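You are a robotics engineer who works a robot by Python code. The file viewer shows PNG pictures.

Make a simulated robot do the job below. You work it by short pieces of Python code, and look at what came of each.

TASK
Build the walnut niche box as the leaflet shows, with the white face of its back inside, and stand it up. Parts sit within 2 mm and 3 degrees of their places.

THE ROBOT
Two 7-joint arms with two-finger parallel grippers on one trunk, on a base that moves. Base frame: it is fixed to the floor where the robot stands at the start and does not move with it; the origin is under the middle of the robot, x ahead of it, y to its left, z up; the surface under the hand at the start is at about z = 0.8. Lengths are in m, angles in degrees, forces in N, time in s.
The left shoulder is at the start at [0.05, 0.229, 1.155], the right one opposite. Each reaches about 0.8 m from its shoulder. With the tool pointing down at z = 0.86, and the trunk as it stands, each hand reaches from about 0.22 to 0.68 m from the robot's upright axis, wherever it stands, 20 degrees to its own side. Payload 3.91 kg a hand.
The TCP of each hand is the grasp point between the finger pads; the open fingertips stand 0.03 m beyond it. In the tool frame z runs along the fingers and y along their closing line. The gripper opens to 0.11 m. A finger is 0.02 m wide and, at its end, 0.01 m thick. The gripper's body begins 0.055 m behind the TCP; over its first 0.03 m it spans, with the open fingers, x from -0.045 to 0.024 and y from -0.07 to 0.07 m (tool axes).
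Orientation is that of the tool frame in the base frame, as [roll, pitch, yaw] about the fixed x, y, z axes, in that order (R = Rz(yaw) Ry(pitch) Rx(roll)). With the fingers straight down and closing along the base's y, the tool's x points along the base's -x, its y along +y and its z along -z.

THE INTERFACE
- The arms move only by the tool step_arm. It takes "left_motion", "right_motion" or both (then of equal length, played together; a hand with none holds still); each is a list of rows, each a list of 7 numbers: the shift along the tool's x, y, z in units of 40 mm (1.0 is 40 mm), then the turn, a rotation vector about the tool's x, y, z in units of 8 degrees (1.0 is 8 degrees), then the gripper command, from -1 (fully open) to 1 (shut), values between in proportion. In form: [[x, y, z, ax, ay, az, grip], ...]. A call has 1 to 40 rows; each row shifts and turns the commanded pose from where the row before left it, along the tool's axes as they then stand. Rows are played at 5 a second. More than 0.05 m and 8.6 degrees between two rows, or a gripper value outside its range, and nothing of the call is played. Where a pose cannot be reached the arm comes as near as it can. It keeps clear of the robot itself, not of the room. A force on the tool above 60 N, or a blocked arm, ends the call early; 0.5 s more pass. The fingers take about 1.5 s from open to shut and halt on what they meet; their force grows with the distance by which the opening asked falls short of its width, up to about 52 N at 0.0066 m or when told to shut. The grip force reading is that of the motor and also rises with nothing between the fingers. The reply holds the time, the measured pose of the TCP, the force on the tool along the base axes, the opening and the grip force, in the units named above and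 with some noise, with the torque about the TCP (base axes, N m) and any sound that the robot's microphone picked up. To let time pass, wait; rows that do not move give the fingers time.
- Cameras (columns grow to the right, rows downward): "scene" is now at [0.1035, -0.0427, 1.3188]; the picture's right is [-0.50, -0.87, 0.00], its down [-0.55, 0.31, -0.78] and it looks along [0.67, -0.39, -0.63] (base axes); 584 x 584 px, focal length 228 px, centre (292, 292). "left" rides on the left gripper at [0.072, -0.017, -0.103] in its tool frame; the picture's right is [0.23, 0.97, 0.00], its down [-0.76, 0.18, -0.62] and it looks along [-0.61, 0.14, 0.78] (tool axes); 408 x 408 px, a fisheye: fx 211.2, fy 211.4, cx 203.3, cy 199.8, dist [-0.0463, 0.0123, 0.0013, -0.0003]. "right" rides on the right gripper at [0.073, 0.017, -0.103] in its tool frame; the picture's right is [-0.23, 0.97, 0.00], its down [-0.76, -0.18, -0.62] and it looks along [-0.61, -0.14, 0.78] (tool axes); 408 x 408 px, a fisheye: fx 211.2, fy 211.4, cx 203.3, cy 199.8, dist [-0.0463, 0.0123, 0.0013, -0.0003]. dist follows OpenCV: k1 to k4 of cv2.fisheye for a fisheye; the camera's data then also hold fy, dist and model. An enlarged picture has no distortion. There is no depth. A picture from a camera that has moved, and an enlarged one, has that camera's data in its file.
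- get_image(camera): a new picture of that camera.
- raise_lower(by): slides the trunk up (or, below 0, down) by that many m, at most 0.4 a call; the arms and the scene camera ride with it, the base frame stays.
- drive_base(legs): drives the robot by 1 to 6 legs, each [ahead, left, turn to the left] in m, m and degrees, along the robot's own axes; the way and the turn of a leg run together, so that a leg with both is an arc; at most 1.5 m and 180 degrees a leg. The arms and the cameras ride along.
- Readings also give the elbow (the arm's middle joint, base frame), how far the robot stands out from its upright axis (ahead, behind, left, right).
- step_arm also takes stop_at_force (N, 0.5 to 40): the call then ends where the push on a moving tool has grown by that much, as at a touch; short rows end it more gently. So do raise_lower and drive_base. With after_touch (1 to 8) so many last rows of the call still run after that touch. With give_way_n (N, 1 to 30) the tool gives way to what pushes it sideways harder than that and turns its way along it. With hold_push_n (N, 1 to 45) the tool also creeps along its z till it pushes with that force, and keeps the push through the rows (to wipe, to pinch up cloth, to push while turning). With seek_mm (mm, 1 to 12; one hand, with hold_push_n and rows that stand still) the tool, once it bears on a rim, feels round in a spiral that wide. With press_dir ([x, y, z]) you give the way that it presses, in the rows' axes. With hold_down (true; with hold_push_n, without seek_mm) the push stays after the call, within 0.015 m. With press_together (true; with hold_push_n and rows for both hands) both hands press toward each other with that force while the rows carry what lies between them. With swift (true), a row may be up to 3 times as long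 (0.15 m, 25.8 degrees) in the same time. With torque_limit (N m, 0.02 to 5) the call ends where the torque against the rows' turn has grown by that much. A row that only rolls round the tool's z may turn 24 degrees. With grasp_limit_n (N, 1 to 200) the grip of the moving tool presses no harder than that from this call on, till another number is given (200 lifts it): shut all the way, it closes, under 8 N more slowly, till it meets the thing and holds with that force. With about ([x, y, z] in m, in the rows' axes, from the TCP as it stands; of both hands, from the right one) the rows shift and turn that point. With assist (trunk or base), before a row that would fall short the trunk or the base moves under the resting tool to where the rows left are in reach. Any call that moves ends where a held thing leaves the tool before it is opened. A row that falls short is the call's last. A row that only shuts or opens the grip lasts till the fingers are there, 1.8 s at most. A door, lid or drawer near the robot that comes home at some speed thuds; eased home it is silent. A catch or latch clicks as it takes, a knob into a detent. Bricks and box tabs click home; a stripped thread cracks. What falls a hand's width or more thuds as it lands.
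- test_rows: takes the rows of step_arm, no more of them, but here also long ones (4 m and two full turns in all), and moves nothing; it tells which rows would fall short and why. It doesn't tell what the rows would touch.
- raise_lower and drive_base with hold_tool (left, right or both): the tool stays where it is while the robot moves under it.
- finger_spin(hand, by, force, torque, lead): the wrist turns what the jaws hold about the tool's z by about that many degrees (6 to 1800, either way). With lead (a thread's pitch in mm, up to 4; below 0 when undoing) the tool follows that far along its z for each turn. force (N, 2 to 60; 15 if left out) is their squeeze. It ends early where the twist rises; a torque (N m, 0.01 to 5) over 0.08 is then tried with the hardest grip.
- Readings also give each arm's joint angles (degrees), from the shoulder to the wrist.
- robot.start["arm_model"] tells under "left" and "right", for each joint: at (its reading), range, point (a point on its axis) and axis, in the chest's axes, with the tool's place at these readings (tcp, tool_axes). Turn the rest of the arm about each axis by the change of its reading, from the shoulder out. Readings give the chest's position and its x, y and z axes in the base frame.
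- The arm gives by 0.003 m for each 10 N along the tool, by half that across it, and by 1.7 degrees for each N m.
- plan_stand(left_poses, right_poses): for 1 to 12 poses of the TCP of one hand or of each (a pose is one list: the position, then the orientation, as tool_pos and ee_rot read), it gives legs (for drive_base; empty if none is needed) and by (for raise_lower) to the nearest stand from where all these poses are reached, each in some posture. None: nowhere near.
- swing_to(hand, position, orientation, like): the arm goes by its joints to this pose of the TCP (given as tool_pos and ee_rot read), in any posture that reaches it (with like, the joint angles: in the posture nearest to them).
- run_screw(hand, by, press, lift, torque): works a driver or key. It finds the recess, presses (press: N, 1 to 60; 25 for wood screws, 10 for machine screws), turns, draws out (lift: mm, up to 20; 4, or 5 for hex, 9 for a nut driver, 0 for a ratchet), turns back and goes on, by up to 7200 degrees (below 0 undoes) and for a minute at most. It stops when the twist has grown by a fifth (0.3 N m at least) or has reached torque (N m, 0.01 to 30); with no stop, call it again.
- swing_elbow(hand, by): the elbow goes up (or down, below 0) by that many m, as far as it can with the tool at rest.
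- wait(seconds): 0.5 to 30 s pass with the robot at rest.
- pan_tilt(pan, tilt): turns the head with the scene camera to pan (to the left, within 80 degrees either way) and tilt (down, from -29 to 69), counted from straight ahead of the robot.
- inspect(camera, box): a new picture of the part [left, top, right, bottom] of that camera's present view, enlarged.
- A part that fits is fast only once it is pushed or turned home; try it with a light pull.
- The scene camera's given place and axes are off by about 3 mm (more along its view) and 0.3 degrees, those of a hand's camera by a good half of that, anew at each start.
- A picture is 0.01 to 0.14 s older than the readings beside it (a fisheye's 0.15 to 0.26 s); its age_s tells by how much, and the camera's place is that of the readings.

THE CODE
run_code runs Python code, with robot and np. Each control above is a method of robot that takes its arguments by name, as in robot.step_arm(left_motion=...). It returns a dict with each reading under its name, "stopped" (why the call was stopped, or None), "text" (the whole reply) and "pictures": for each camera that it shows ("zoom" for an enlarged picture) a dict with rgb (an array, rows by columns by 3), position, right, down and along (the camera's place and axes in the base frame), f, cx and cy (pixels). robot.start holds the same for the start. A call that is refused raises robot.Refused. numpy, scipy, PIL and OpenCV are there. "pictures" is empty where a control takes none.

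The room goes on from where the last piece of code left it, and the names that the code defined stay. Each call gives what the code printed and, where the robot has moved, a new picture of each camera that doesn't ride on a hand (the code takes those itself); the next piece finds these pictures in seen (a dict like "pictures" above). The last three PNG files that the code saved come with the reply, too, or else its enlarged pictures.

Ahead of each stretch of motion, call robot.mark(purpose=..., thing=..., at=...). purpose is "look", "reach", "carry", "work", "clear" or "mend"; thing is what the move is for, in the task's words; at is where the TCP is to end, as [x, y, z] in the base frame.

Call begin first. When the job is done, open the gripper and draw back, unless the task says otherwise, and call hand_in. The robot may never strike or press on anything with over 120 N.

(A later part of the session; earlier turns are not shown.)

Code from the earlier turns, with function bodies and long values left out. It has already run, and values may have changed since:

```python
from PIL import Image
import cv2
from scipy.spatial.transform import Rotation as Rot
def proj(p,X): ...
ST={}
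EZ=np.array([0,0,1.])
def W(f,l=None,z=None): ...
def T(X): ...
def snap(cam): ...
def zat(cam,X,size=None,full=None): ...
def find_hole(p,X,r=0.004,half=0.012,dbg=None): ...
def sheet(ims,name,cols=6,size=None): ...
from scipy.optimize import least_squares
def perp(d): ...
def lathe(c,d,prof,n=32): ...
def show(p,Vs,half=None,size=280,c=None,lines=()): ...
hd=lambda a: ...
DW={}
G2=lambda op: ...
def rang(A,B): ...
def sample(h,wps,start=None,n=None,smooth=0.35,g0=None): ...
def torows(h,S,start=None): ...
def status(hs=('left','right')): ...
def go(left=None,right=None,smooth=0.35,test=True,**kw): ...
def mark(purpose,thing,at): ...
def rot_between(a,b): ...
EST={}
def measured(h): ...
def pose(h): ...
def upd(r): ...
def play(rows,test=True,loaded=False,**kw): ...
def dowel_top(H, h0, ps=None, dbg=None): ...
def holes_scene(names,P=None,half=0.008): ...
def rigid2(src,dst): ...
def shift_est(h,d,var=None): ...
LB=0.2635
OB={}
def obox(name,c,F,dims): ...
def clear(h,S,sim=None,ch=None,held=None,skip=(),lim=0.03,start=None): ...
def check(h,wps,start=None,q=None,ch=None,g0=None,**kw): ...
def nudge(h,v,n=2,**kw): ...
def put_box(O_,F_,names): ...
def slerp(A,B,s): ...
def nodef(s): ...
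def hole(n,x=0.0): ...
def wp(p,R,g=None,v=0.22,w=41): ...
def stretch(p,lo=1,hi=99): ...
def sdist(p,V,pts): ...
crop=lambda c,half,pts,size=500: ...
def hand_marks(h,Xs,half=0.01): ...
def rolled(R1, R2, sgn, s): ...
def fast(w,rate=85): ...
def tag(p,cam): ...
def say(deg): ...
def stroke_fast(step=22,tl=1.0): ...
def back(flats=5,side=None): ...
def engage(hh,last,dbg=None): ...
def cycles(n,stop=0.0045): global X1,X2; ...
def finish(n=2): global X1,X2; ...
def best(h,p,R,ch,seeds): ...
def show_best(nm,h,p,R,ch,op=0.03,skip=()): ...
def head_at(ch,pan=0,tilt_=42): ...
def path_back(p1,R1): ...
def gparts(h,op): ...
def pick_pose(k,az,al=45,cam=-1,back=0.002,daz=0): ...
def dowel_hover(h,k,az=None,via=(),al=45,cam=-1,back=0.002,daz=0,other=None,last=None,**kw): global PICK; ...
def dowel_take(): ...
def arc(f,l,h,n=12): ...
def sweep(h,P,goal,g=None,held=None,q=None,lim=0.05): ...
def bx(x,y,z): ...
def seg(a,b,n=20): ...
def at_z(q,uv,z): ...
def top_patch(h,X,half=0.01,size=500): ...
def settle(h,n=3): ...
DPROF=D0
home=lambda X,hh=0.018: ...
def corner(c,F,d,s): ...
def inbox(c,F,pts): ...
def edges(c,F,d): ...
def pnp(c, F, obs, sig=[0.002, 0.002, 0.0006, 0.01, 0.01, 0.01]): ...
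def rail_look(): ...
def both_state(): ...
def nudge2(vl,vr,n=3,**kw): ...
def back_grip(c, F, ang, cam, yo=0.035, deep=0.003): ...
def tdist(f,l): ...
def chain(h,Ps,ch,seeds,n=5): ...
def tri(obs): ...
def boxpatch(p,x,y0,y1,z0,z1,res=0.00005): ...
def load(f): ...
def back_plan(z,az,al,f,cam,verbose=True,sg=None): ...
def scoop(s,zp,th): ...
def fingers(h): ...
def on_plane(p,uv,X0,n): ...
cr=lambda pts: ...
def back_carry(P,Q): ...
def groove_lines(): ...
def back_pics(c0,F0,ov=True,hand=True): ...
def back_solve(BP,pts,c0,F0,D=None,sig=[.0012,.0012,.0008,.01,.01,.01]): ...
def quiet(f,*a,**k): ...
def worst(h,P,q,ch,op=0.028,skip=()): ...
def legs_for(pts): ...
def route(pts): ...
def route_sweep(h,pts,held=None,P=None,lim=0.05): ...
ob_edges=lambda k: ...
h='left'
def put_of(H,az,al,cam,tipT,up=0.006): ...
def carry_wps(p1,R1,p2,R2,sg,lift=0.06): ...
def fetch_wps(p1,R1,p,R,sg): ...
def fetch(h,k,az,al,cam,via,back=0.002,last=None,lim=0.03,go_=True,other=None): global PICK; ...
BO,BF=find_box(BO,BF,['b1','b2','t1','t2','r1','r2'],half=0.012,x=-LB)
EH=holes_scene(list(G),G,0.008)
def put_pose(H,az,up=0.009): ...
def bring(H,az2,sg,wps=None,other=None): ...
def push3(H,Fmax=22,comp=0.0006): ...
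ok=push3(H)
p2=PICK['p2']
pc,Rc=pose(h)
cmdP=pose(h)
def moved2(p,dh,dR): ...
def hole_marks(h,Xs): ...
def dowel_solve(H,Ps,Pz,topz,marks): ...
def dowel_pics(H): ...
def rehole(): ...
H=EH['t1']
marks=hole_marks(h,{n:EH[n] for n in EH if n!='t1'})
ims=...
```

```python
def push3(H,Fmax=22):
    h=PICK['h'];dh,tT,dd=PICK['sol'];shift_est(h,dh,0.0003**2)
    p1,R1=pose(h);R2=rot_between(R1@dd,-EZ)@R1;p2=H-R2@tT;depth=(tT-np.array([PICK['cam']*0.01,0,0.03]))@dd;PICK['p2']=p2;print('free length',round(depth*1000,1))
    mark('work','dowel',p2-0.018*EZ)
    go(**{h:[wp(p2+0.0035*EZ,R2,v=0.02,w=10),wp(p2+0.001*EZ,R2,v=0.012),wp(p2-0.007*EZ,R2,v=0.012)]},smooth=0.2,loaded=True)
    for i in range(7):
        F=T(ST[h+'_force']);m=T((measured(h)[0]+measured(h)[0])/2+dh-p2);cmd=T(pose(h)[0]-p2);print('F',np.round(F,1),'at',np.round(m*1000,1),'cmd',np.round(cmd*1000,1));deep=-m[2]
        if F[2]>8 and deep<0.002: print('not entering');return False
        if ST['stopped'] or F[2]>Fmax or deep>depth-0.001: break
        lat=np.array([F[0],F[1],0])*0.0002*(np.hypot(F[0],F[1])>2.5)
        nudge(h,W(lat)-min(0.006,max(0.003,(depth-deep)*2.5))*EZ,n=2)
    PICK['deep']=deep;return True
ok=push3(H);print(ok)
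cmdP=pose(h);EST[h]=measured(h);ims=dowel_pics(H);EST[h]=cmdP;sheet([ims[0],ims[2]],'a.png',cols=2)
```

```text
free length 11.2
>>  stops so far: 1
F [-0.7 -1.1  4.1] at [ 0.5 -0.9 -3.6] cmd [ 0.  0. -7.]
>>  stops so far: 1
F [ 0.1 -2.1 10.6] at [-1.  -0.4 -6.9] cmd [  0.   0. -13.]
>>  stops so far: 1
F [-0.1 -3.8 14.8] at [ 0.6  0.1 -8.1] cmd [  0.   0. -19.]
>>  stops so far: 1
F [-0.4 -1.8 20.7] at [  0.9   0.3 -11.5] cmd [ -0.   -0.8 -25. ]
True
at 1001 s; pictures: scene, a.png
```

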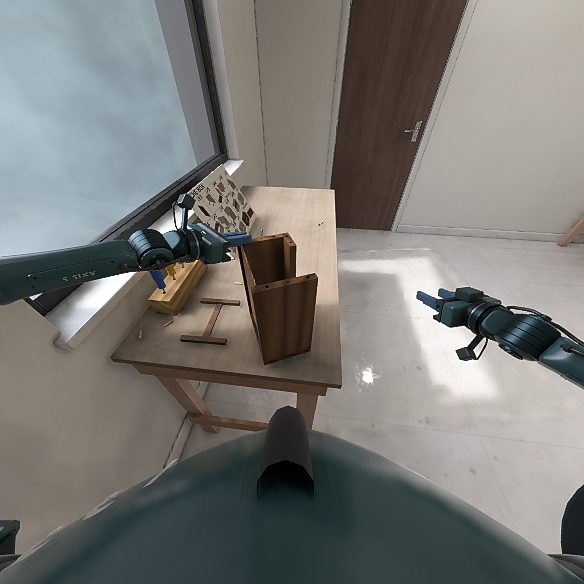

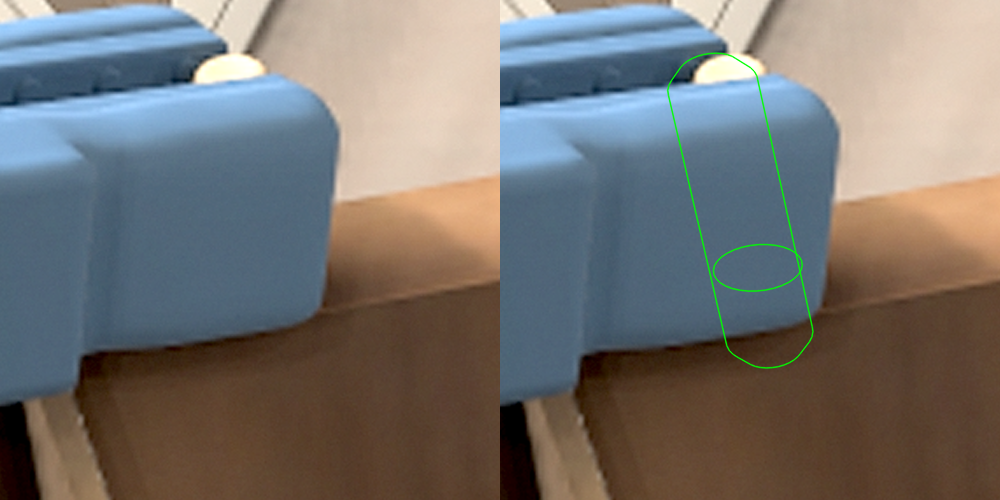

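```python
def release_press(H,Fgoal=45,comp=0.0007):
    h=PICK['h'];p2,deep=PICK['p2'],PICK['deep'];pc,R=pose(h);dh=PICK['sol'][0];h0=0.03-deep
    al=np.degrees(np.arccos(-R[2,2]));sx=-np.sign(R[2,0]);cz=0.025 if al>58 else 0.0275;cp=np.array([sx*(0.01 if al>58 else 0.0088),0,cz])
    pT=H+h0*EZ-R@cp;pu=p2-deep*EZ;g=G2(0.014);mark('work','dowel',pT-(h0-0.012)*EZ)
    S=sample(h,[wp(pu-0.001*EZ,R,v=0.04)],smooth=0.1);rows=torows(h,S)+[[0,0,0,0,0,0,g]]
    top=np.r_[pu[:2],pT[2]+0.004];S2=sample(h,[wp(top,R,v=0.06),wp(pT+0.005*EZ,R,1.0,v=0.05)],start=S[-1][:2],g0=g,smooth=0.1);rows+=torows(h,S2,start=S[-1][:2])
    play({h:rows},test=False,loaded=True)
    go(**{h:[wp(pT,R,v=0.03),wp(pT-(0.002+20*comp)*EZ,R,v=0.03)]},smooth=0.1,loaded=True,test=False)
    for i in range(7):
        F=T(ST[h+'_force']);m=T((measured(h)[0]+measured(h)[0])/2+dh-pT);print('F',np.round(F,1),'at',np.round(m*1000,1),'top',round((h0+m[2])*1000,1))
        if ST['stopped'] or F[2]>Fgoal-1.5 or np.hypot(m[0],m[1])>0.005: break
        lat=np.array([F[0],F[1],0])*0.00022*(np.hypot(F[0],F[1])>2)
        nudge(h,W(lat)-float(np.clip((Fgoal-F[2])*(comp+0.0002),0.003,0.011))*EZ,n=3)
    PICK['pT']=pT-(h0-0.012)*EZ
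    ps=zat('scene',H+0.01*EZ,size=28);Image.fromarray(show(stretch(ps),[home(H,0.012)],half=0.022*ps['f']/np.linalg.norm(H-ps['position']),size=600,c=proj(ps,H+0.01*EZ)[0])).save('a.png')
release_press(H)
```

```text
>>  stops so far: 1
>>  stops so far: 1
F [ 1.8  0.2 22. ] at [ 1.5  1.2 -0.2] top 18.3
>>  stops so far: 1
F [ 1.3  1.4 29.6] at [ 1.2  1.1 -3.6] top 14.9
>>  stops so far: 1
F [ 3.   5.8 38.1] at [ 2.6  2.5 -7.9] top 10.6
>>  stops so far: 1
F [ 8.1  4.7 44.2] at [  5.1   3.1 -10. ] top 8.4
at 1007 s; pictures: scene, a.png
```

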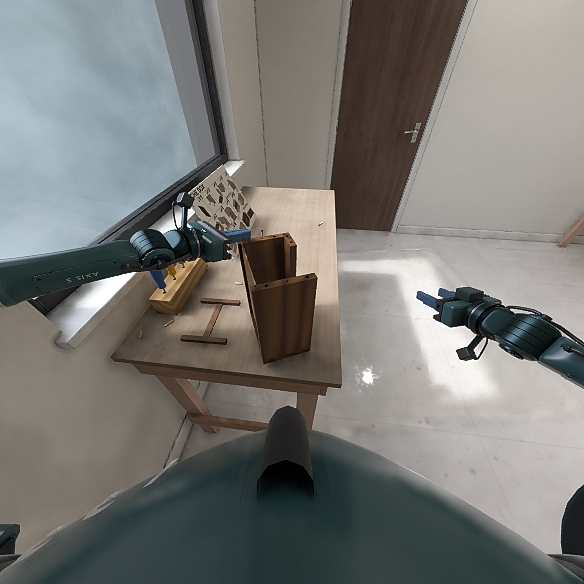

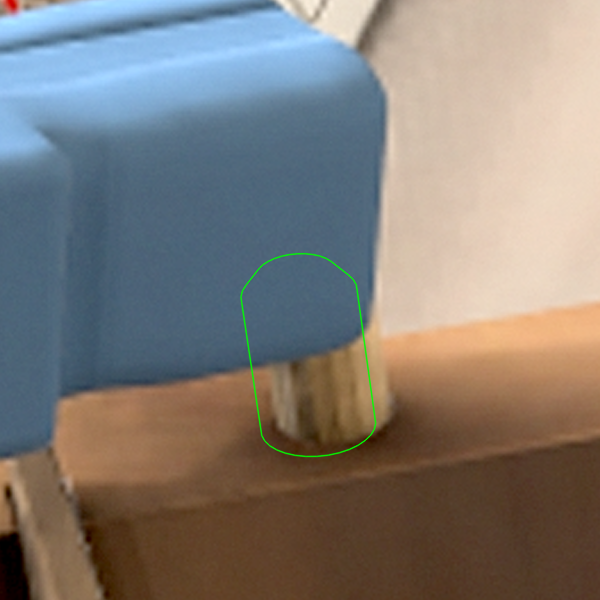

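```python
def off_dowel(up=0.016):
    pc,R=pose(PICK['h']);return wp(PICK['pT']+up*EZ,R,v=0.08)
def fetch_from(sg,extra_=None):
    w0=off_dowel()
    return lambda p,R:[w0]+fetch_wps(w0['p'],w0['R'],p,R,sg)
obox('d_t1',EH['t1']+0.006*EZ,BF,[0.012,0.008,0.008])
dbg=fetch(h,3,DW[3][2]-180,30,-1,fetch_from(-1),back=0.001)
rehole();d2=[];print('t1 dowel',dowel_top(EH['t1'],0.013,dbg=d2));ps=zat('scene',H+0.01*EZ,size=28)
sheet(dbg+[show(stretch(ps),[home(EH['t1'],0.012)],half=0.018*ps['f']/np.linalg.norm(H-ps['position']),size=400,c=proj(ps,H+0.006*EZ)[0])],'a.png')
```

```text
left n 22 err 0.0 margin 22 elbow z min 1.16 q end [70, 56, -103, 62, -61, 35, 133]
left clear: finger-xtop -8@0, finger-d_t1 -2@1, finger-xback -1@0, finger-table 12@20, body-sill 14@19, finger-rack 22@17, body-xback 23@0
>>  stops so far: 1
left T [1057.5  225.9  841.9] z [-0.237 -0.439 -0.867] x [ 0.418  0.759 -0.499] F [0.  0.2 0. ] M [0.03 0.   0.  ] w 0.0263 gf 0.0 q [75, 56, -112, 64, -55, 31, 131] el [1.08 0.56 1.18]
hand offset [-1.81  0.47  0.41]
holes moved {'b1': [2.2, -0.8], 'b2': [1.6, 0.5], 't2': [-0.9, -1.1], 'r1': [-0.9, -0.6], 'r2': [-0.5, -0.2]}
t1 dowel 0.010800000000000014
at 1012 s; pictures: scene, a.png
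```

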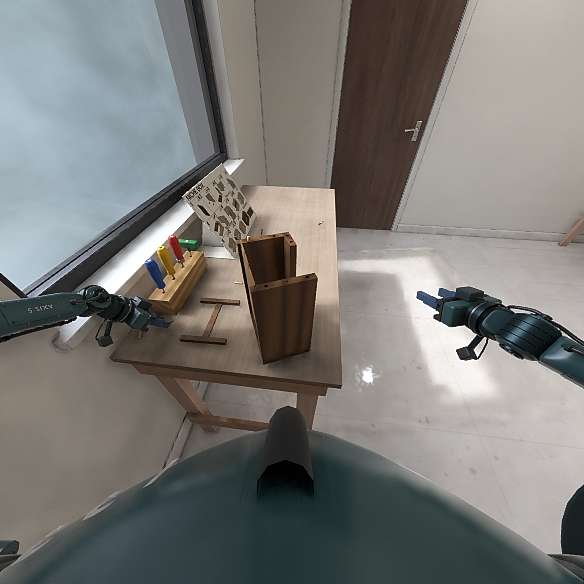

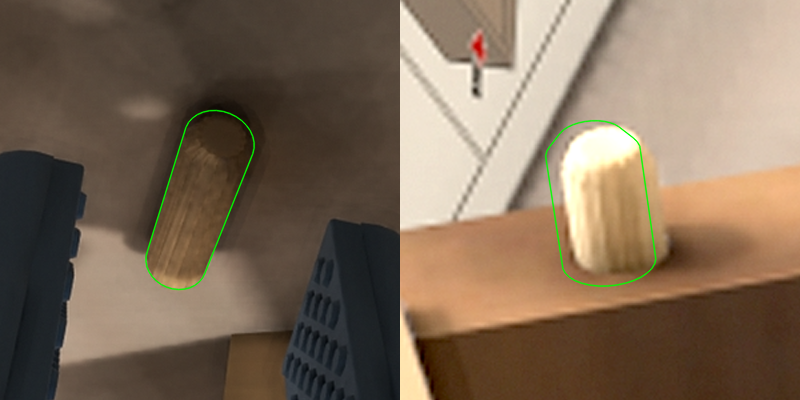

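```python
def refit(names):
    global BO,BF
    G={n:EH[n] for n in names};o=holes_scene(names,G,0.01);R,t,e=rigid2([hole(n,-LB) for n in o],[o[n] for n in o]);R3=np.eye(3);R3[:2,:2]=R;old={n:hole(n,-LB) for n in EH}
    OFFH={'t1':.00025,'t2':.00028,'b1':-.00015,'b2':-.0001,'r1':-.0001,'r2':-.00016}
    BO,BF=R3@BO+np.r_[t,0],R3@BF;put_box(BO,BF,['A','bot','top','rail','back'])
    for n in EH:
        EH[n]=o.get(n,hole(n,-LB)+OFFH[n]*BF[:,2])
        if 'd_'+n in OB: obox('d_'+n,EH[n]+0.006*EZ,BF,[0.012,0.008,0.008])
    print('refit',list(o),'err',round(e*1000,2),'turn',round(np.degrees(np.arctan2(R[1,0],R[0,0])),2))
refit(['b1','b2','t2','r1','r2']);H=EH['t1'];ps=zat('scene',H+0.01*EZ,size=24)
sheet([show(ps,[home(H,hh)],half=0.012*ps['f']/np.linalg.norm(H-ps['position']),size=500,c=proj(ps,H+0.006*EZ)[0]) for hh in(0.010,0.011,0.012)],'a.png')
```

```text
refit ['b1', 'b2', 't2', 'r1', 'r2'] err 0.34 turn -0.89
at 1012 s; pictures: a.png
```

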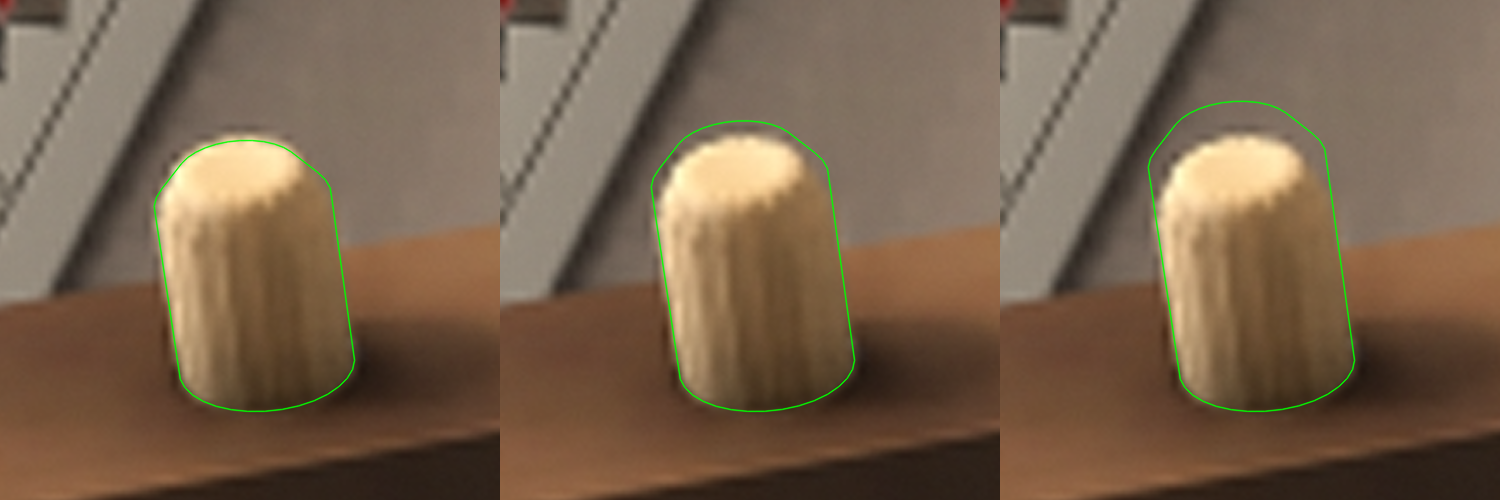

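```python
dowel_take()
def bring(H,az2,sg,wps=None,other=None,up=0.009):
    h=PICK['h'];p1,R1=pose(h);R1=measured(h)[1];EST[h]=(p1,R1);p2,R2=put_pose(H,az2,up);w=(wps or carry_wps)(p1,R1,p2,R2,sg)
    V=lathe(PICK['tipT']-0.015*PICK['dT'],PICK['dT'],DPROF);s=check(h,w,held=[V],lim=0.025,skip=('apron',));clear(h,[(p2-(up+0.012)*EZ,R2,G2(0.014))],lim=0.012)
    mark('carry','dowel',p2-(up+0.018)*EZ);r=go(**{h:w},**(other or {}),swift=True,loaded=True);upd(robot.wait(seconds=1.0));settle(h);print('off target',np.round(T(pose(h)[0]-p2)*1000,1));status([h])
    ims=dowel_pics(H);sheet(ims,'a.png',cols=2)
H=EH['b2'];bring(H,-140,1)
marks=hole_marks(h,{n:EH[n] for n in EH if n not in('t1','b2')})
q=snap(h);Image.fromarray(cv2.resize(q['rgb'],(612,612),interpolation=cv2.INTER_CUBIC)).save('b.png')
```

```text
>>  stops so far: 1
>>  stops so far: 1
taken: F [0.2 0.8 0.3] w 0.0061 gf 52.1
left n 20 err 0.0 margin 23 elbow z min 1.17 q end [90, 41, -92, 120, -125, 35, 41]
left clear: held-xbot 9@19, held-table 10@0, finger-table 11@0, body-sill 15@0, finger-xbot 21@19, held-rack 23@0
left clear: finger-xbot -0@0, body-xback 9@0, body-xbot 11@0
>>  stops so far: 1
off target [ 2.4 -0.7  0.9]
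left T [ 629.9  265.8 1126.8] z [-0.665 -0.556 -0.499] x [-0.381 -0.322  0.867] F [0.4 0.2 0.4] M [-0.02  0.01 -0.01] w 0.0061 gf 51.7 q [96, 41, -98, 120, -127, 31, 45] el [1.03 0.48 1.25]
marks ['t2', 'r1', 'r2']
at 1019 s; pictures: scene, a.png, b.png
```

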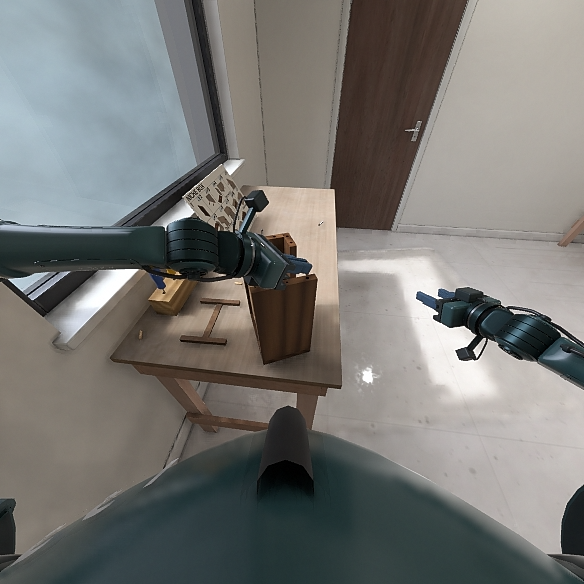

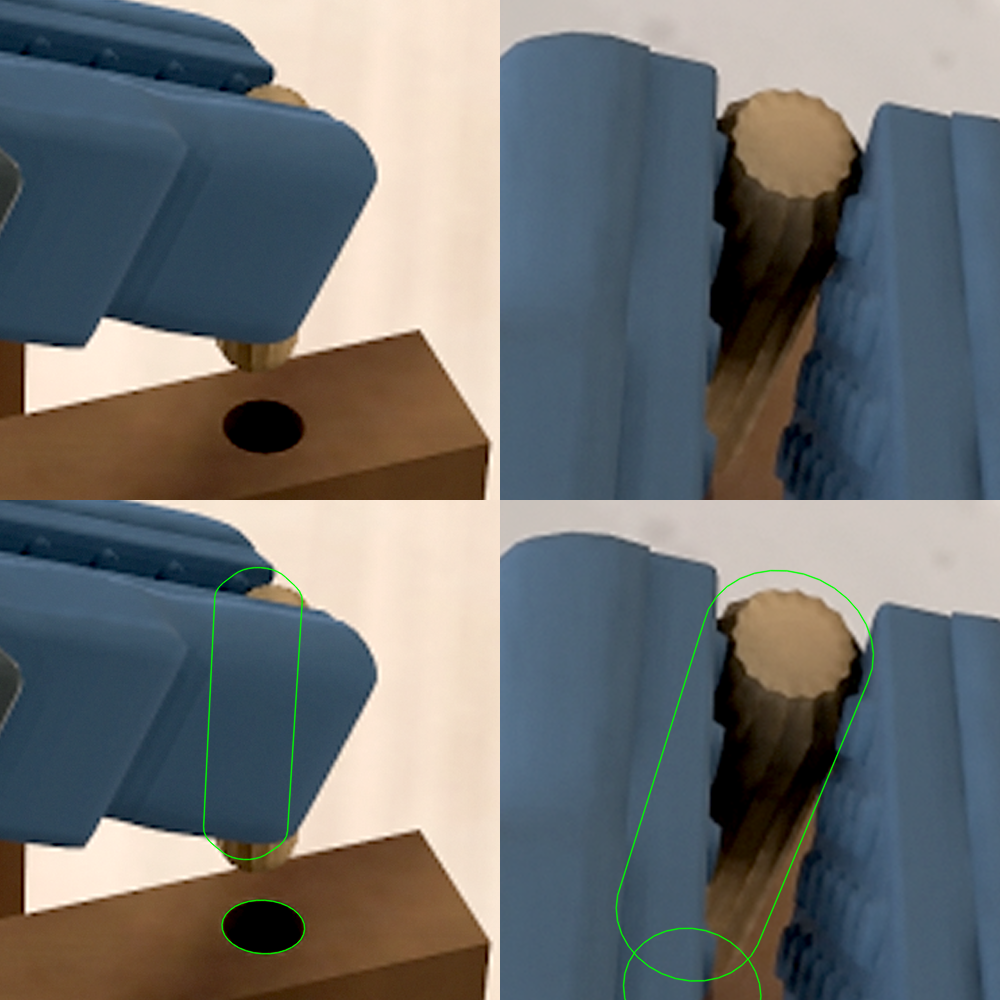

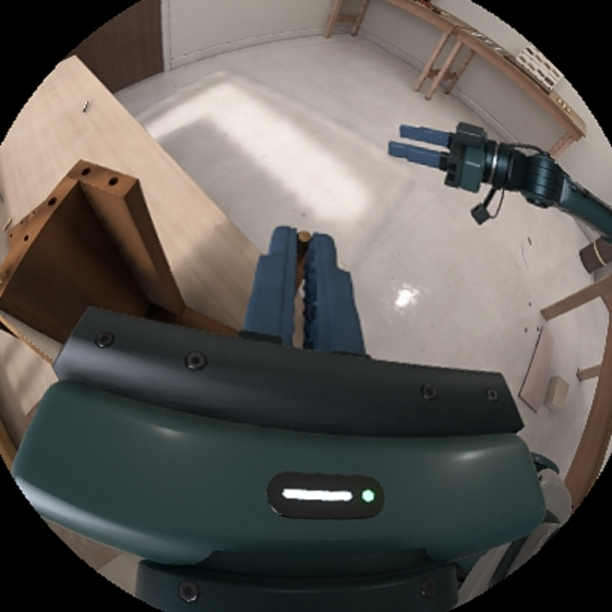

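```python
ims=dowel_solve(H,[(248,92),(260,85),(277,83),(297,90),(309,106),(216,341),(222,357),(238,369),(257,373),(278,367),(292,357),(298,338)],[(335,258),(312,315),(280,380),(245,440)],(293,143),marks);sheet(ims,'b.png',cols=2)
ok=push3(H);print(ok)
cmdP=pose(h);EST[h]=measured(h);ims=dowel_pics(H);EST[h]=cmdP;sheet([ims[0],ims[2]],'a.png',cols=2)
```

```text
hand [-1.57  1.24  0.1 ] [-0.04  0.01 -0.03] in hand [-0.78  0.06  0.14] axis [ 0.007 -0.011 -1.   ] rms 0.57 tip-H [1.18 0.48 9.36] +- [0.09 0.53 0.43]
free length 12.4
>>  stops so far: 1
F [ 0.3 -2.1  5.7] at [ 0.3 -1.  -3.5] cmd [ 0.  0. -7.]
>>  stops so far: 1
F [ 0.8 -0.2 10.8] at [ 0.5 -0.5 -6.8] cmd [  0.   0. -13.]
>>  stops so far: 1
F [ 2.  -1.  17.1] at [ 0.1 -0.2 -9.3] cmd [  0.   0. -19.]
>>  stops so far: 1
F [ 3.1 -2.1 19.7] at [ -0.2   0.1 -12.1] cmd [  0.   0. -25.]
True
at 1023 s; pictures: scene, b.png, a.png
```

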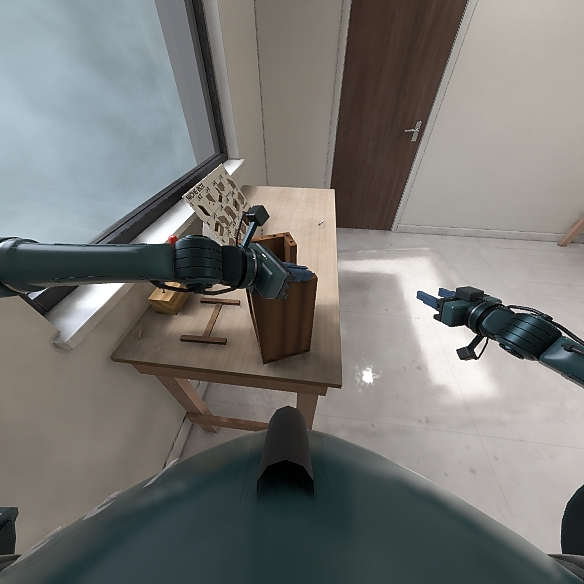

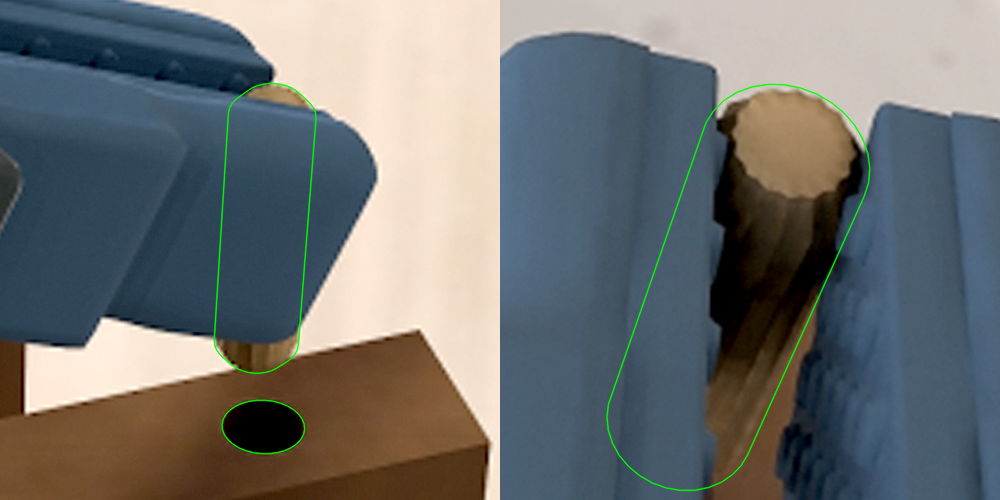

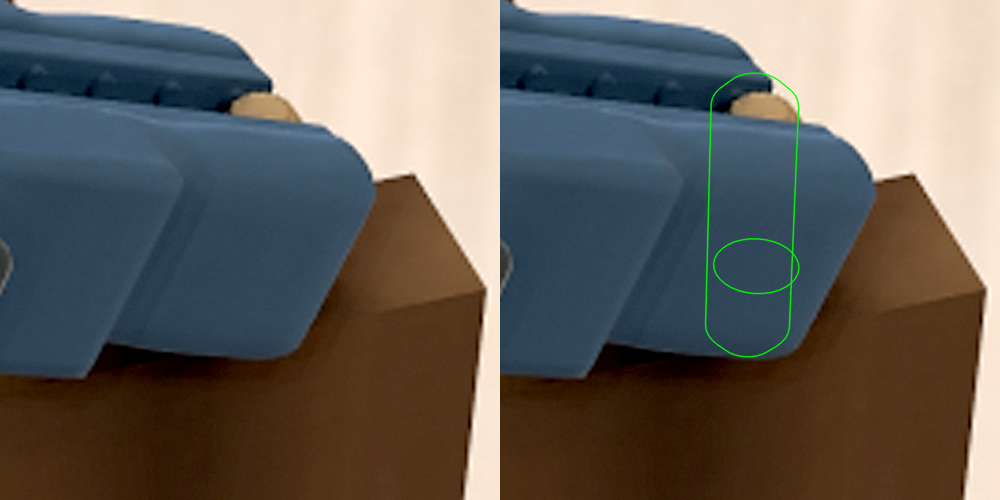

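```python
def release_press(H,Fgoal=43,comp=0.0006,goal=0.011):
    h=PICK['h'];p2,deep=PICK['p2'],PICK['deep'];pc,R=pose(h);dh=PICK['sol'][0];h0=0.03-deep
    al=np.degrees(np.arccos(-R[2,2]));sx=-np.sign(R[2,0]);cp=np.array([sx*0.01,0,0.0255]) if al>55 else np.array([sx*0.0092,0,0.027])
    pT=H+h0*EZ-R@cp;pu=p2-deep*EZ;g=G2(0.014);mark('work','dowel',pT-(h0-goal)*EZ)
    S=sample(h,[wp(pu-0.001*EZ,R,v=0.04)],smooth=0.1);rows=torows(h,S)+[[0,0,0,0,0,0,g]]
    top=np.r_[pu[:2],pT[2]+0.004];S2=sample(h,[wp(top,R,v=0.06),wp(pT+0.005*EZ,R,1.0,v=0.05)],start=S[-1][:2],g0=g,smooth=0.1);rows+=torows(h,S2,start=S[-1][:2])
    play({h:rows},test=False,loaded=True)
    go(**{h:[wp(pT,R,v=0.03),wp(pT-(0.002+20*comp)*EZ,R,v=0.03)]},smooth=0.1,loaded=True,test=False)
    for i in range(7):
        F=T(ST[h+'_force']);ms=[measured(h) for j in range(3)];m=T(np.mean([a+b@cp for a,b in ms],0)+dh-H);print('F',np.round(F,1),'contact at',np.round(m*1000,1))
        if ST['stopped'] or F[2]>Fgoal-1.5 or (m[2]<goal-0.0007 and F[2]>33) or np.hypot(m[0],m[1])>0.005: break
        lat=-0.6*m*[1,1,0]*(np.hypot(m[0],m[1])>0.0012)
        nudge(h,W(lat)-float(np.clip(min((Fgoal-F[2])*(comp+0.0004),(m[2]-goal+0.001)*2.5),0.003,0.011))*EZ,n=3)
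    PICK['pT']=pT-(h0-goal)*EZ
    ps=zat('scene',H+0.01*EZ,size=28);Image.fromarray(show(stretch(ps),[home(H,goal)],half=0.022*ps['f']/np.linalg.norm(H-ps['position']),size=600,c=proj(ps,H+0.01*EZ)[0])).save('a.png')
release_press(H)
```

```text
>>  stops so far: 1
>>  stops so far: 1
F [ 4.   0.6 26.1] contact at [-1.9 -0.7 18.8]
>>  stops so far: 1
F [ 0.8 -1.4 36.3] contact at [-0.9  0.1 14.7]
>>  stops so far: 1
F [ 2.9  2.9 42.1] contact at [ 0.2  1.5 12.9]
at 1028 s; pictures: scene, a.png
```

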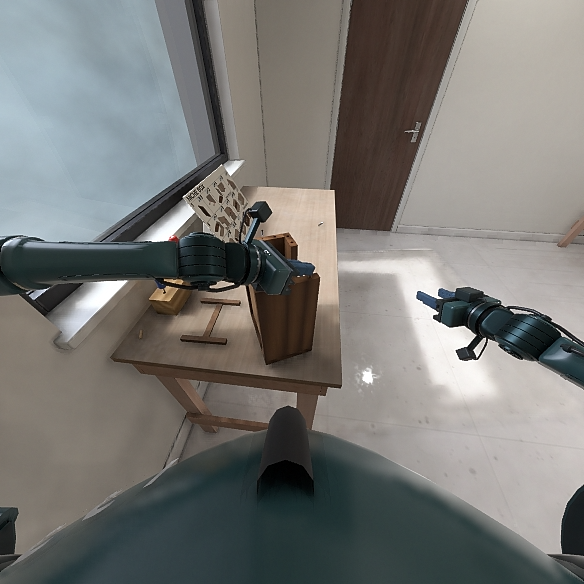

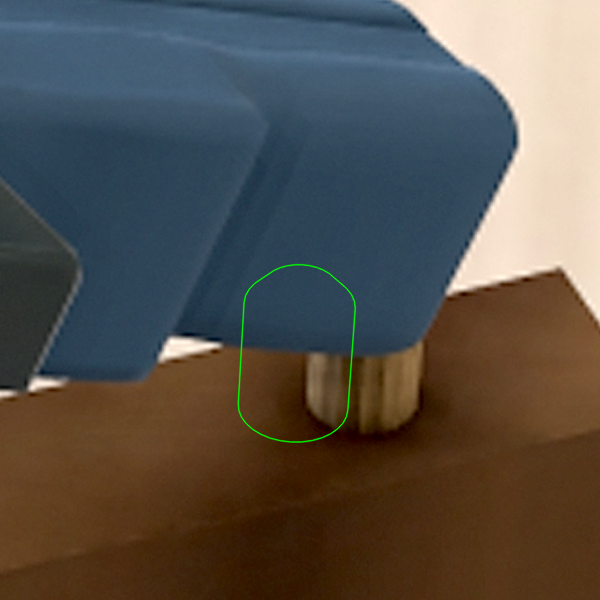

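```python
pc,R=pose(h);mark('clear','dowel',PICK['pT']+0.03*EZ)
go(left=[wp(PICK['pT']+0.02*EZ,R,v=0.08),wp(PICK['pT']+0.03*EZ-0.015*hd(-140),R,v=0.08)],loaded=True,smooth=0.2);upd(robot.wait(seconds=0.5))
def heights(n,hs=(0.010,0.011,0.012,0.013)):
    H=EH[n];ps=zat('scene',H+0.01*EZ,size=24)
    sheet([show(ps,[home(H,hh)],half=0.012*ps['f']/np.linalg.norm(H-ps['position']),size=400,c=proj(ps,H+0.006*EZ)[0]) for hh in hs],'a.png')
refit(['b1','t2','r1','r2']);heights('b2')
```

```text
>>  stops so far: 1
refit ['b1', 't2', 'r1', 'r2'] err 0.26 turn 1.52
at 1029 s; pictures: scene, a.png
```

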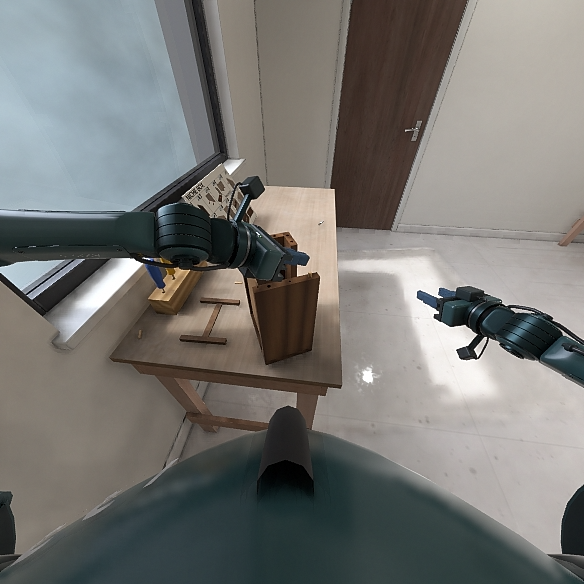

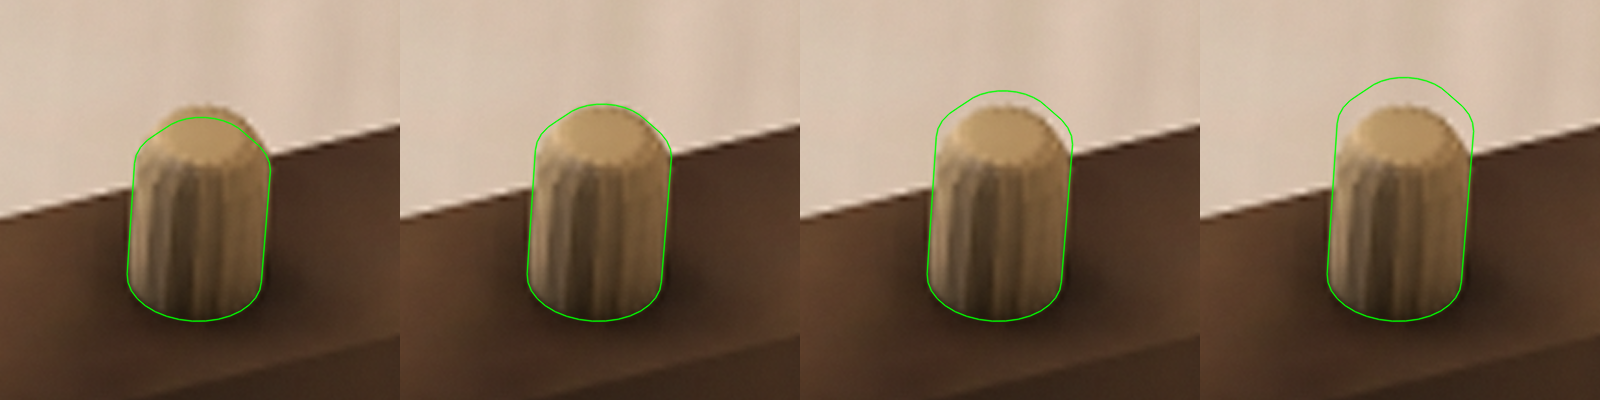

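```python
obox('d_b2',EH['b2']+0.006*EZ,BF,[0.012,0.008,0.008]);settle(h);P0=pose(h);q0=np.array(ST['left_joint angles'],float);H=EH['b1']
def fetch_wps(p1,R1,p,R,sg):
    at=lambda a,z,t:wp(np.r_[(p1*(1-a)+a*p)[:2],z],rolled(R1,R,sg,t) if sg else slerp(R1,R,t))
    return fast([at(0.1,max(p1[2],1.14),0.08),at(0.5,1.14,0.55),at(0.8,1.0,0.97)],80)
for cam,sg,sg2 in((1,0,1),(1,0,-1),(-1,-1,1),(-1,1,-1)):
    p,R,tipT,dT=pick_pose(1,DW[1][2],45,cam);print('==',cam,sg,sg2)
    w=fetch_wps(*P0,p,R,sg)+[wp(p+0.05*EZ,R,G2(0.028)),wp(p,R)];s=check(h,w,start=P0,q=q0,skip=('apron',),lim=0.02)
    p2,R2=put_of(H,-140,45,cam,tipT);w2=carry_wps(p,R,p2,R2,sg2);s2=check(h,w2,start=(p,R),q=s['q'][-1],g0=1.0,skip=('apron',),lim=0.02)
    print(robot.test_rows(left_motion=torows(h,[(x['p'],x['R'],0.0) for x in w+w2]))['text'][:300])
```

```text
== 1 0 1
left n 17 err 15.0 margin 0 elbow z min 1.11 q end [34, 65, -67, 90, -164, 41, 83]
left clear: finger-table 0@16, body-sill 20@15
left n 22 err 4.9 margin 0 elbow z min 1.11 q end [75, 48, -66, 125, -104, 63, -161]
left clear: finger-table 11@0, upperarm-wall 16@8, finger-xback 16@21, finger-xbot 20@21
every row is in reach
== 1 0 -1
left n 17 err 15.0 margin 0 elbow z min 1.11 q end [34, 65, -67, 90, -164, 41, 83]
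left clear: finger-table 0@16, body-sill 20@15
left n 19 err 11.9 margin 0 elbow z min 0.99 q end [37, 5, -14, 125, -134, 113, 172]
left clear: finger-table 11@0, finger-xback 16@18, upperarm-wall 20@6, finger-xbot 20@18
every row is in reach
== -1 -1 1
left n 21 err 120.2 margin 0 elbow z min 0.93 q end [8, 6, 26, 90, -164, 56, 172]
left clear: finger-table 0@20, body-sill 20@19
left n 22 err 72.8 margin 0 elbow z min 0.93 q end [57, 40, -45, 125, -110, 78, 13]
left clear: finger-table 11@0, finger-xback 16@21, finger-xbot 20@21
left hand would fall short: row 3, 4, 5, 6, 7 (row 3: joint 5, 7 at its end (1 is at the shoulder); short by 0.057 m and 29.0 degrees; another posture of the arm reaches the last pose; with assist the robot looks for a place from which the rows are in reach)
== -1 1 -1
left n 17 err 17.0 margin 0 elbow z min 1.12 q end [39, 66, -74, 90, -164, 40, -94]
left clear: finger-table 0@16, body-sill 20@15
left n 19 err 6.7 margin 0 elbow z min 1.12 q end [64, 44, -53, 125, -108, 72, 16]
left clear: finger-table 11@0, finger-xback 16@18, upperarm-wall 19@6, finger-xbot 20@18
every row is in reach
at 1029 s; pictures: scene
```

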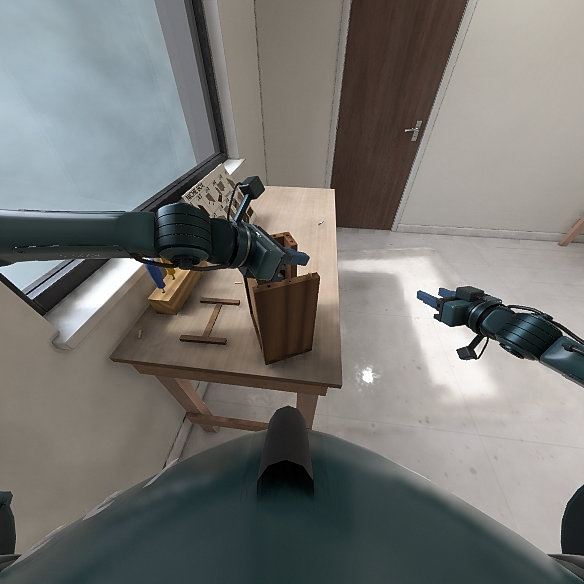

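```python
dbg=fetch(h,1,DW[1][2],38,-1,lambda p,R:fetch_wps(*pose(h),p,R,1),back=0.0015);sheet(dbg,'a.png')
```

```text
left n 17 err 0.0 margin 13 elbow z min 1.19 q end [78, 65, -121, 90, -151, 35, -88]
left clear: finger-table 12@15, body-sill 15@14, finger-xback 25@1, upperarm-wall 27@11
>>  stops so far: 1
left T [1095.5  280.9  843.4] z [ 0.298 -0.54  -0.787] x [-0.386  0.686 -0.617] F [-0.2 -0.4  0.8] M [0.01 0.04 0.02] w 0.0255 gf 0.0 q [79, 65, -121, 90, -152, 36, -86] el [1.1  0.6  1.19]
hand offset [-1.14 -0.47 -0.56]
at 1034 s; pictures: scene, a.png
```

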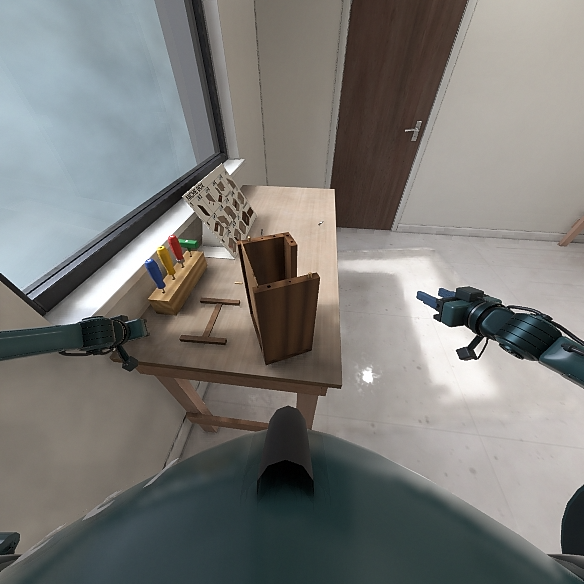

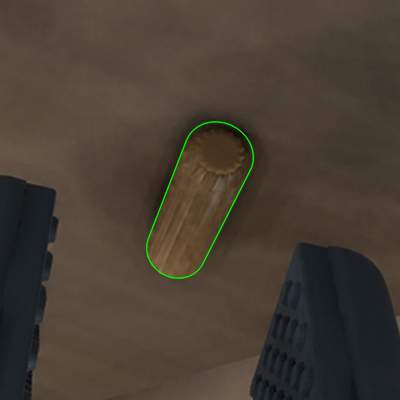

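```python
refit(['b1','t2','r1','r2']);H=EH['b1'];dowel_take();bring(H,-140,-1)
marks=hole_marks(h,{n:EH[n] for n in('t2','r1','r2')})
```

```text
refit ['b1', 't2', 'r1', 'r2'] err 0.32 turn -0.02
>>  stops so far: 1
>>  stops so far: 1
taken: F [-0.7  0.4 -0.3] w 0.0056 gf 51.7
left n 19 err 0.0 margin 13 elbow z min 1.19 q end [95, 55, -92, 128, -106, 41, 25]
left clear: held-xbot 9@18, held-table 10@0, finger-table 11@0, upperarm-wall 16@6, body-sill 17@0, held-xback 17@18, finger-xback 19@18, finger-xbot 22@18
left clear: finger-xbot 1@0, finger-xback 2@0
>>  stops so far: 1
off target [2.3 0.5 0.1]
left T [ 702.3  304.6 1129.6] z [-0.611 -0.504 -0.611] x [-0.468 -0.392  0.792] F [-0.7  0.5  0.2] M [-0.01  0.03  0.01] w 0.0056 gf 51.7 q [103, 55, -101, 128, -104, 35, 25] el [1.08 0.55 1.27]
marks ['t2', 'r1', 'r2']
at 1041 s; pictures: scene, a.png
```

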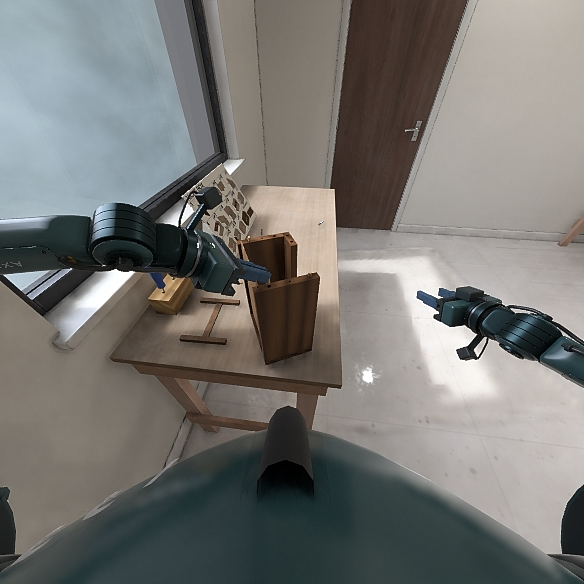

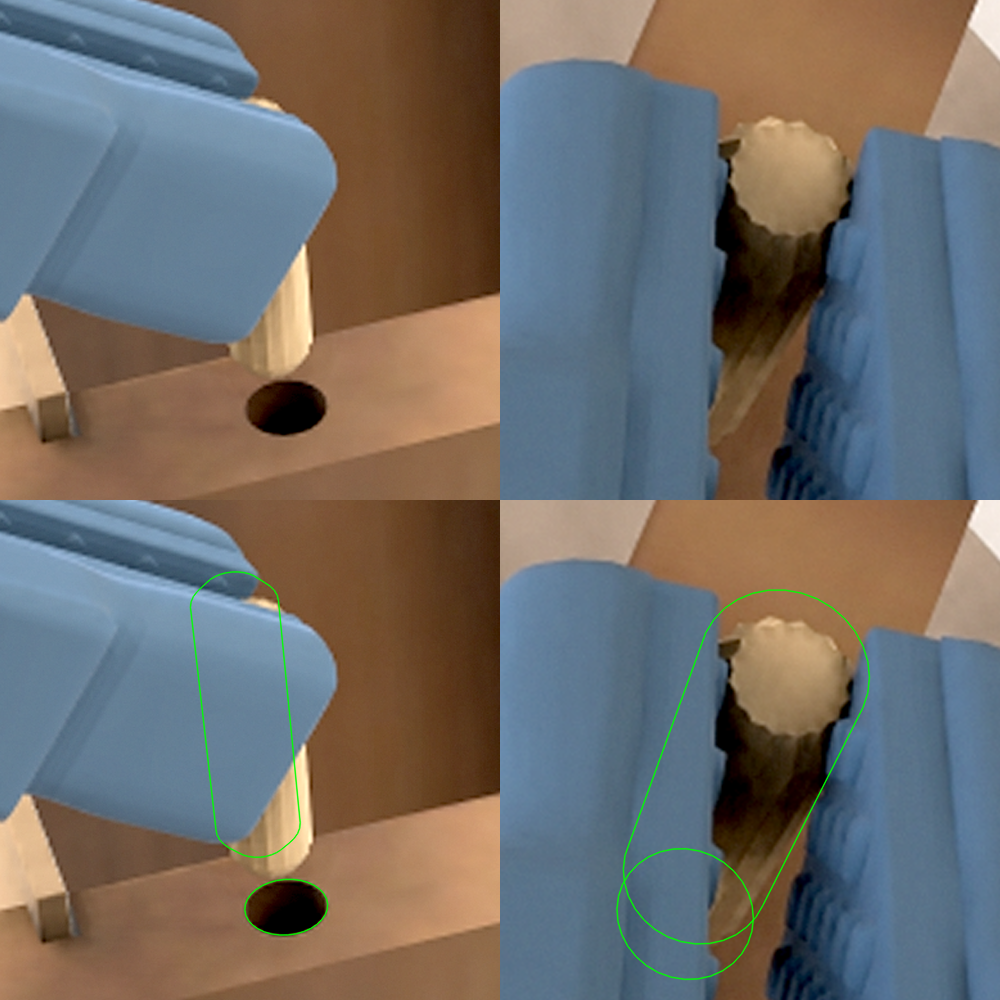

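```python
ims=dowel_solve(H,[(250,97),(265,99),(280,109),(305,250),(310,300),(314,345),(305,365),(290,376),(270,378),(248,370),(232,352)],[(322,295),(290,348),(255,405),(238,428)],(289,176),marks);sheet(ims,'b.png',cols=2)
ok=push3(H);print(ok)
cmdP=pose(h);EST[h]=measured(h);ims=dowel_pics(H);EST[h]=cmdP;sheet([ims[0],ims[2]],'a.png',cols=2)
```

```text
hand [-1.41  0.93 -0.42] [-0.24  0.06 -0.11] in hand [-1.34  0.17  0.85] axis [-0.009 -0.018 -1.   ] rms 0.59 tip-H [0.37 1.19 7.32] +- [0.19 0.57 0.52]
free length 14.3
>>  stops so far: 1
F [-0.6 -0.3  6.7] at [ 2.   0.8 -3.6] cmd [ 0.  0. -7.]
>>  stops so far: 1 | stopped in row 2 (left hand): the held thing left the tool; the commanded pose is now the measured one
F [2.4 1.8 1.3] at [ 2.2  2.2 -7.8] cmd [ 3.7  1.3 -7.3]
True
at 1043 s; pictures: scene, b.png, a.png
```

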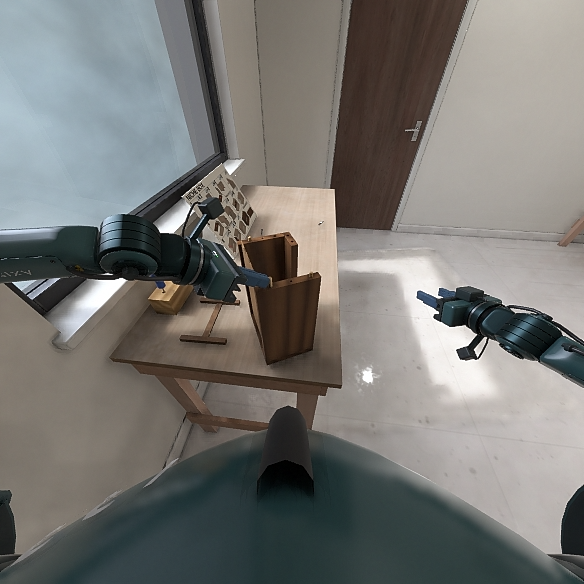

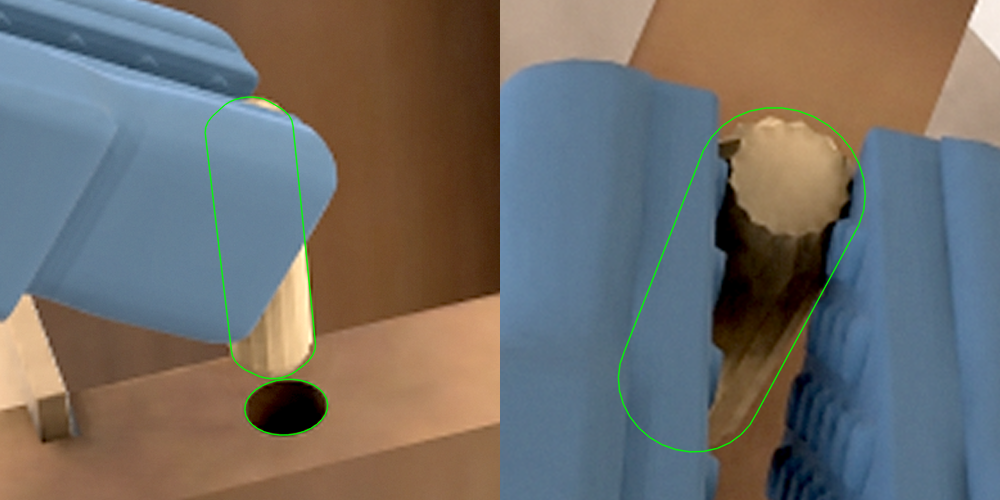

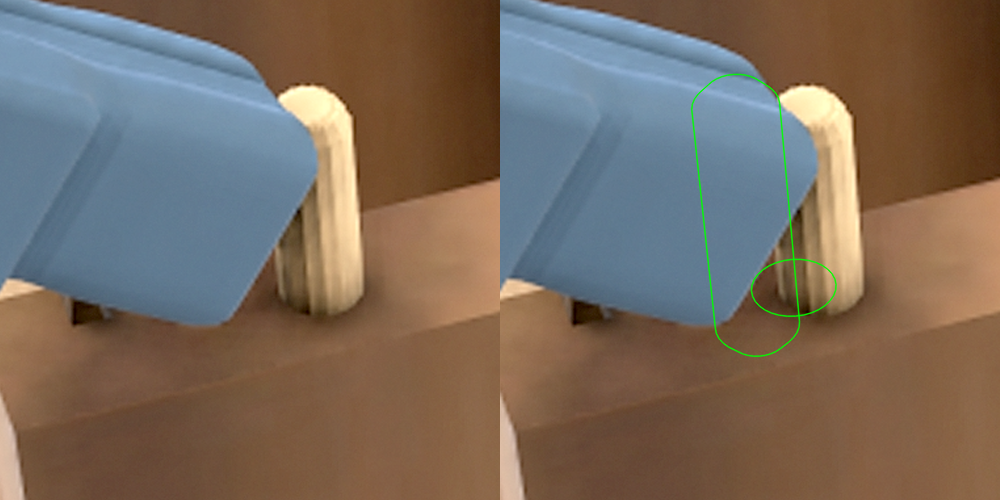

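```python
pc,R=pose(h);mark('mend','dowel',pc+0.026*EZ)
go(left=[wp(pc-0.004*hd(-140)+0.002*EZ,R,v=0.03),wp(pc-0.005*hd(-140)+0.024*EZ,R,v=0.05)],smooth=0.15);upd(robot.wait(seconds=0.5));settle(h)
refit(['t2','r1','r2']);H=EH['b1'];ps=zat('scene',H+0.015*EZ,size=32);p1,R1=pose(h);dh=PICK['sol'][0]
crn=lambda x,z:seg(p1+dh+R1@[x,-0.01,z],p1+dh+R1@[x,0.01,z])
sheet([show(ps,[home(H,hh)],half=0.022*ps['f']/np.linalg.norm(H-ps['position']),size=600,c=proj(ps,H+0.017*EZ)[0],lines=[crn(-0.01,0.03),crn(0.01,0.03)]) for hh in(0.022,0.024)],'a.png')
```

```text
>>  stops so far: 1
refit ['t2', 'r1', 'r2'] err 0.16 turn 0.29
at 1045 s; pictures: scene, a.png
```

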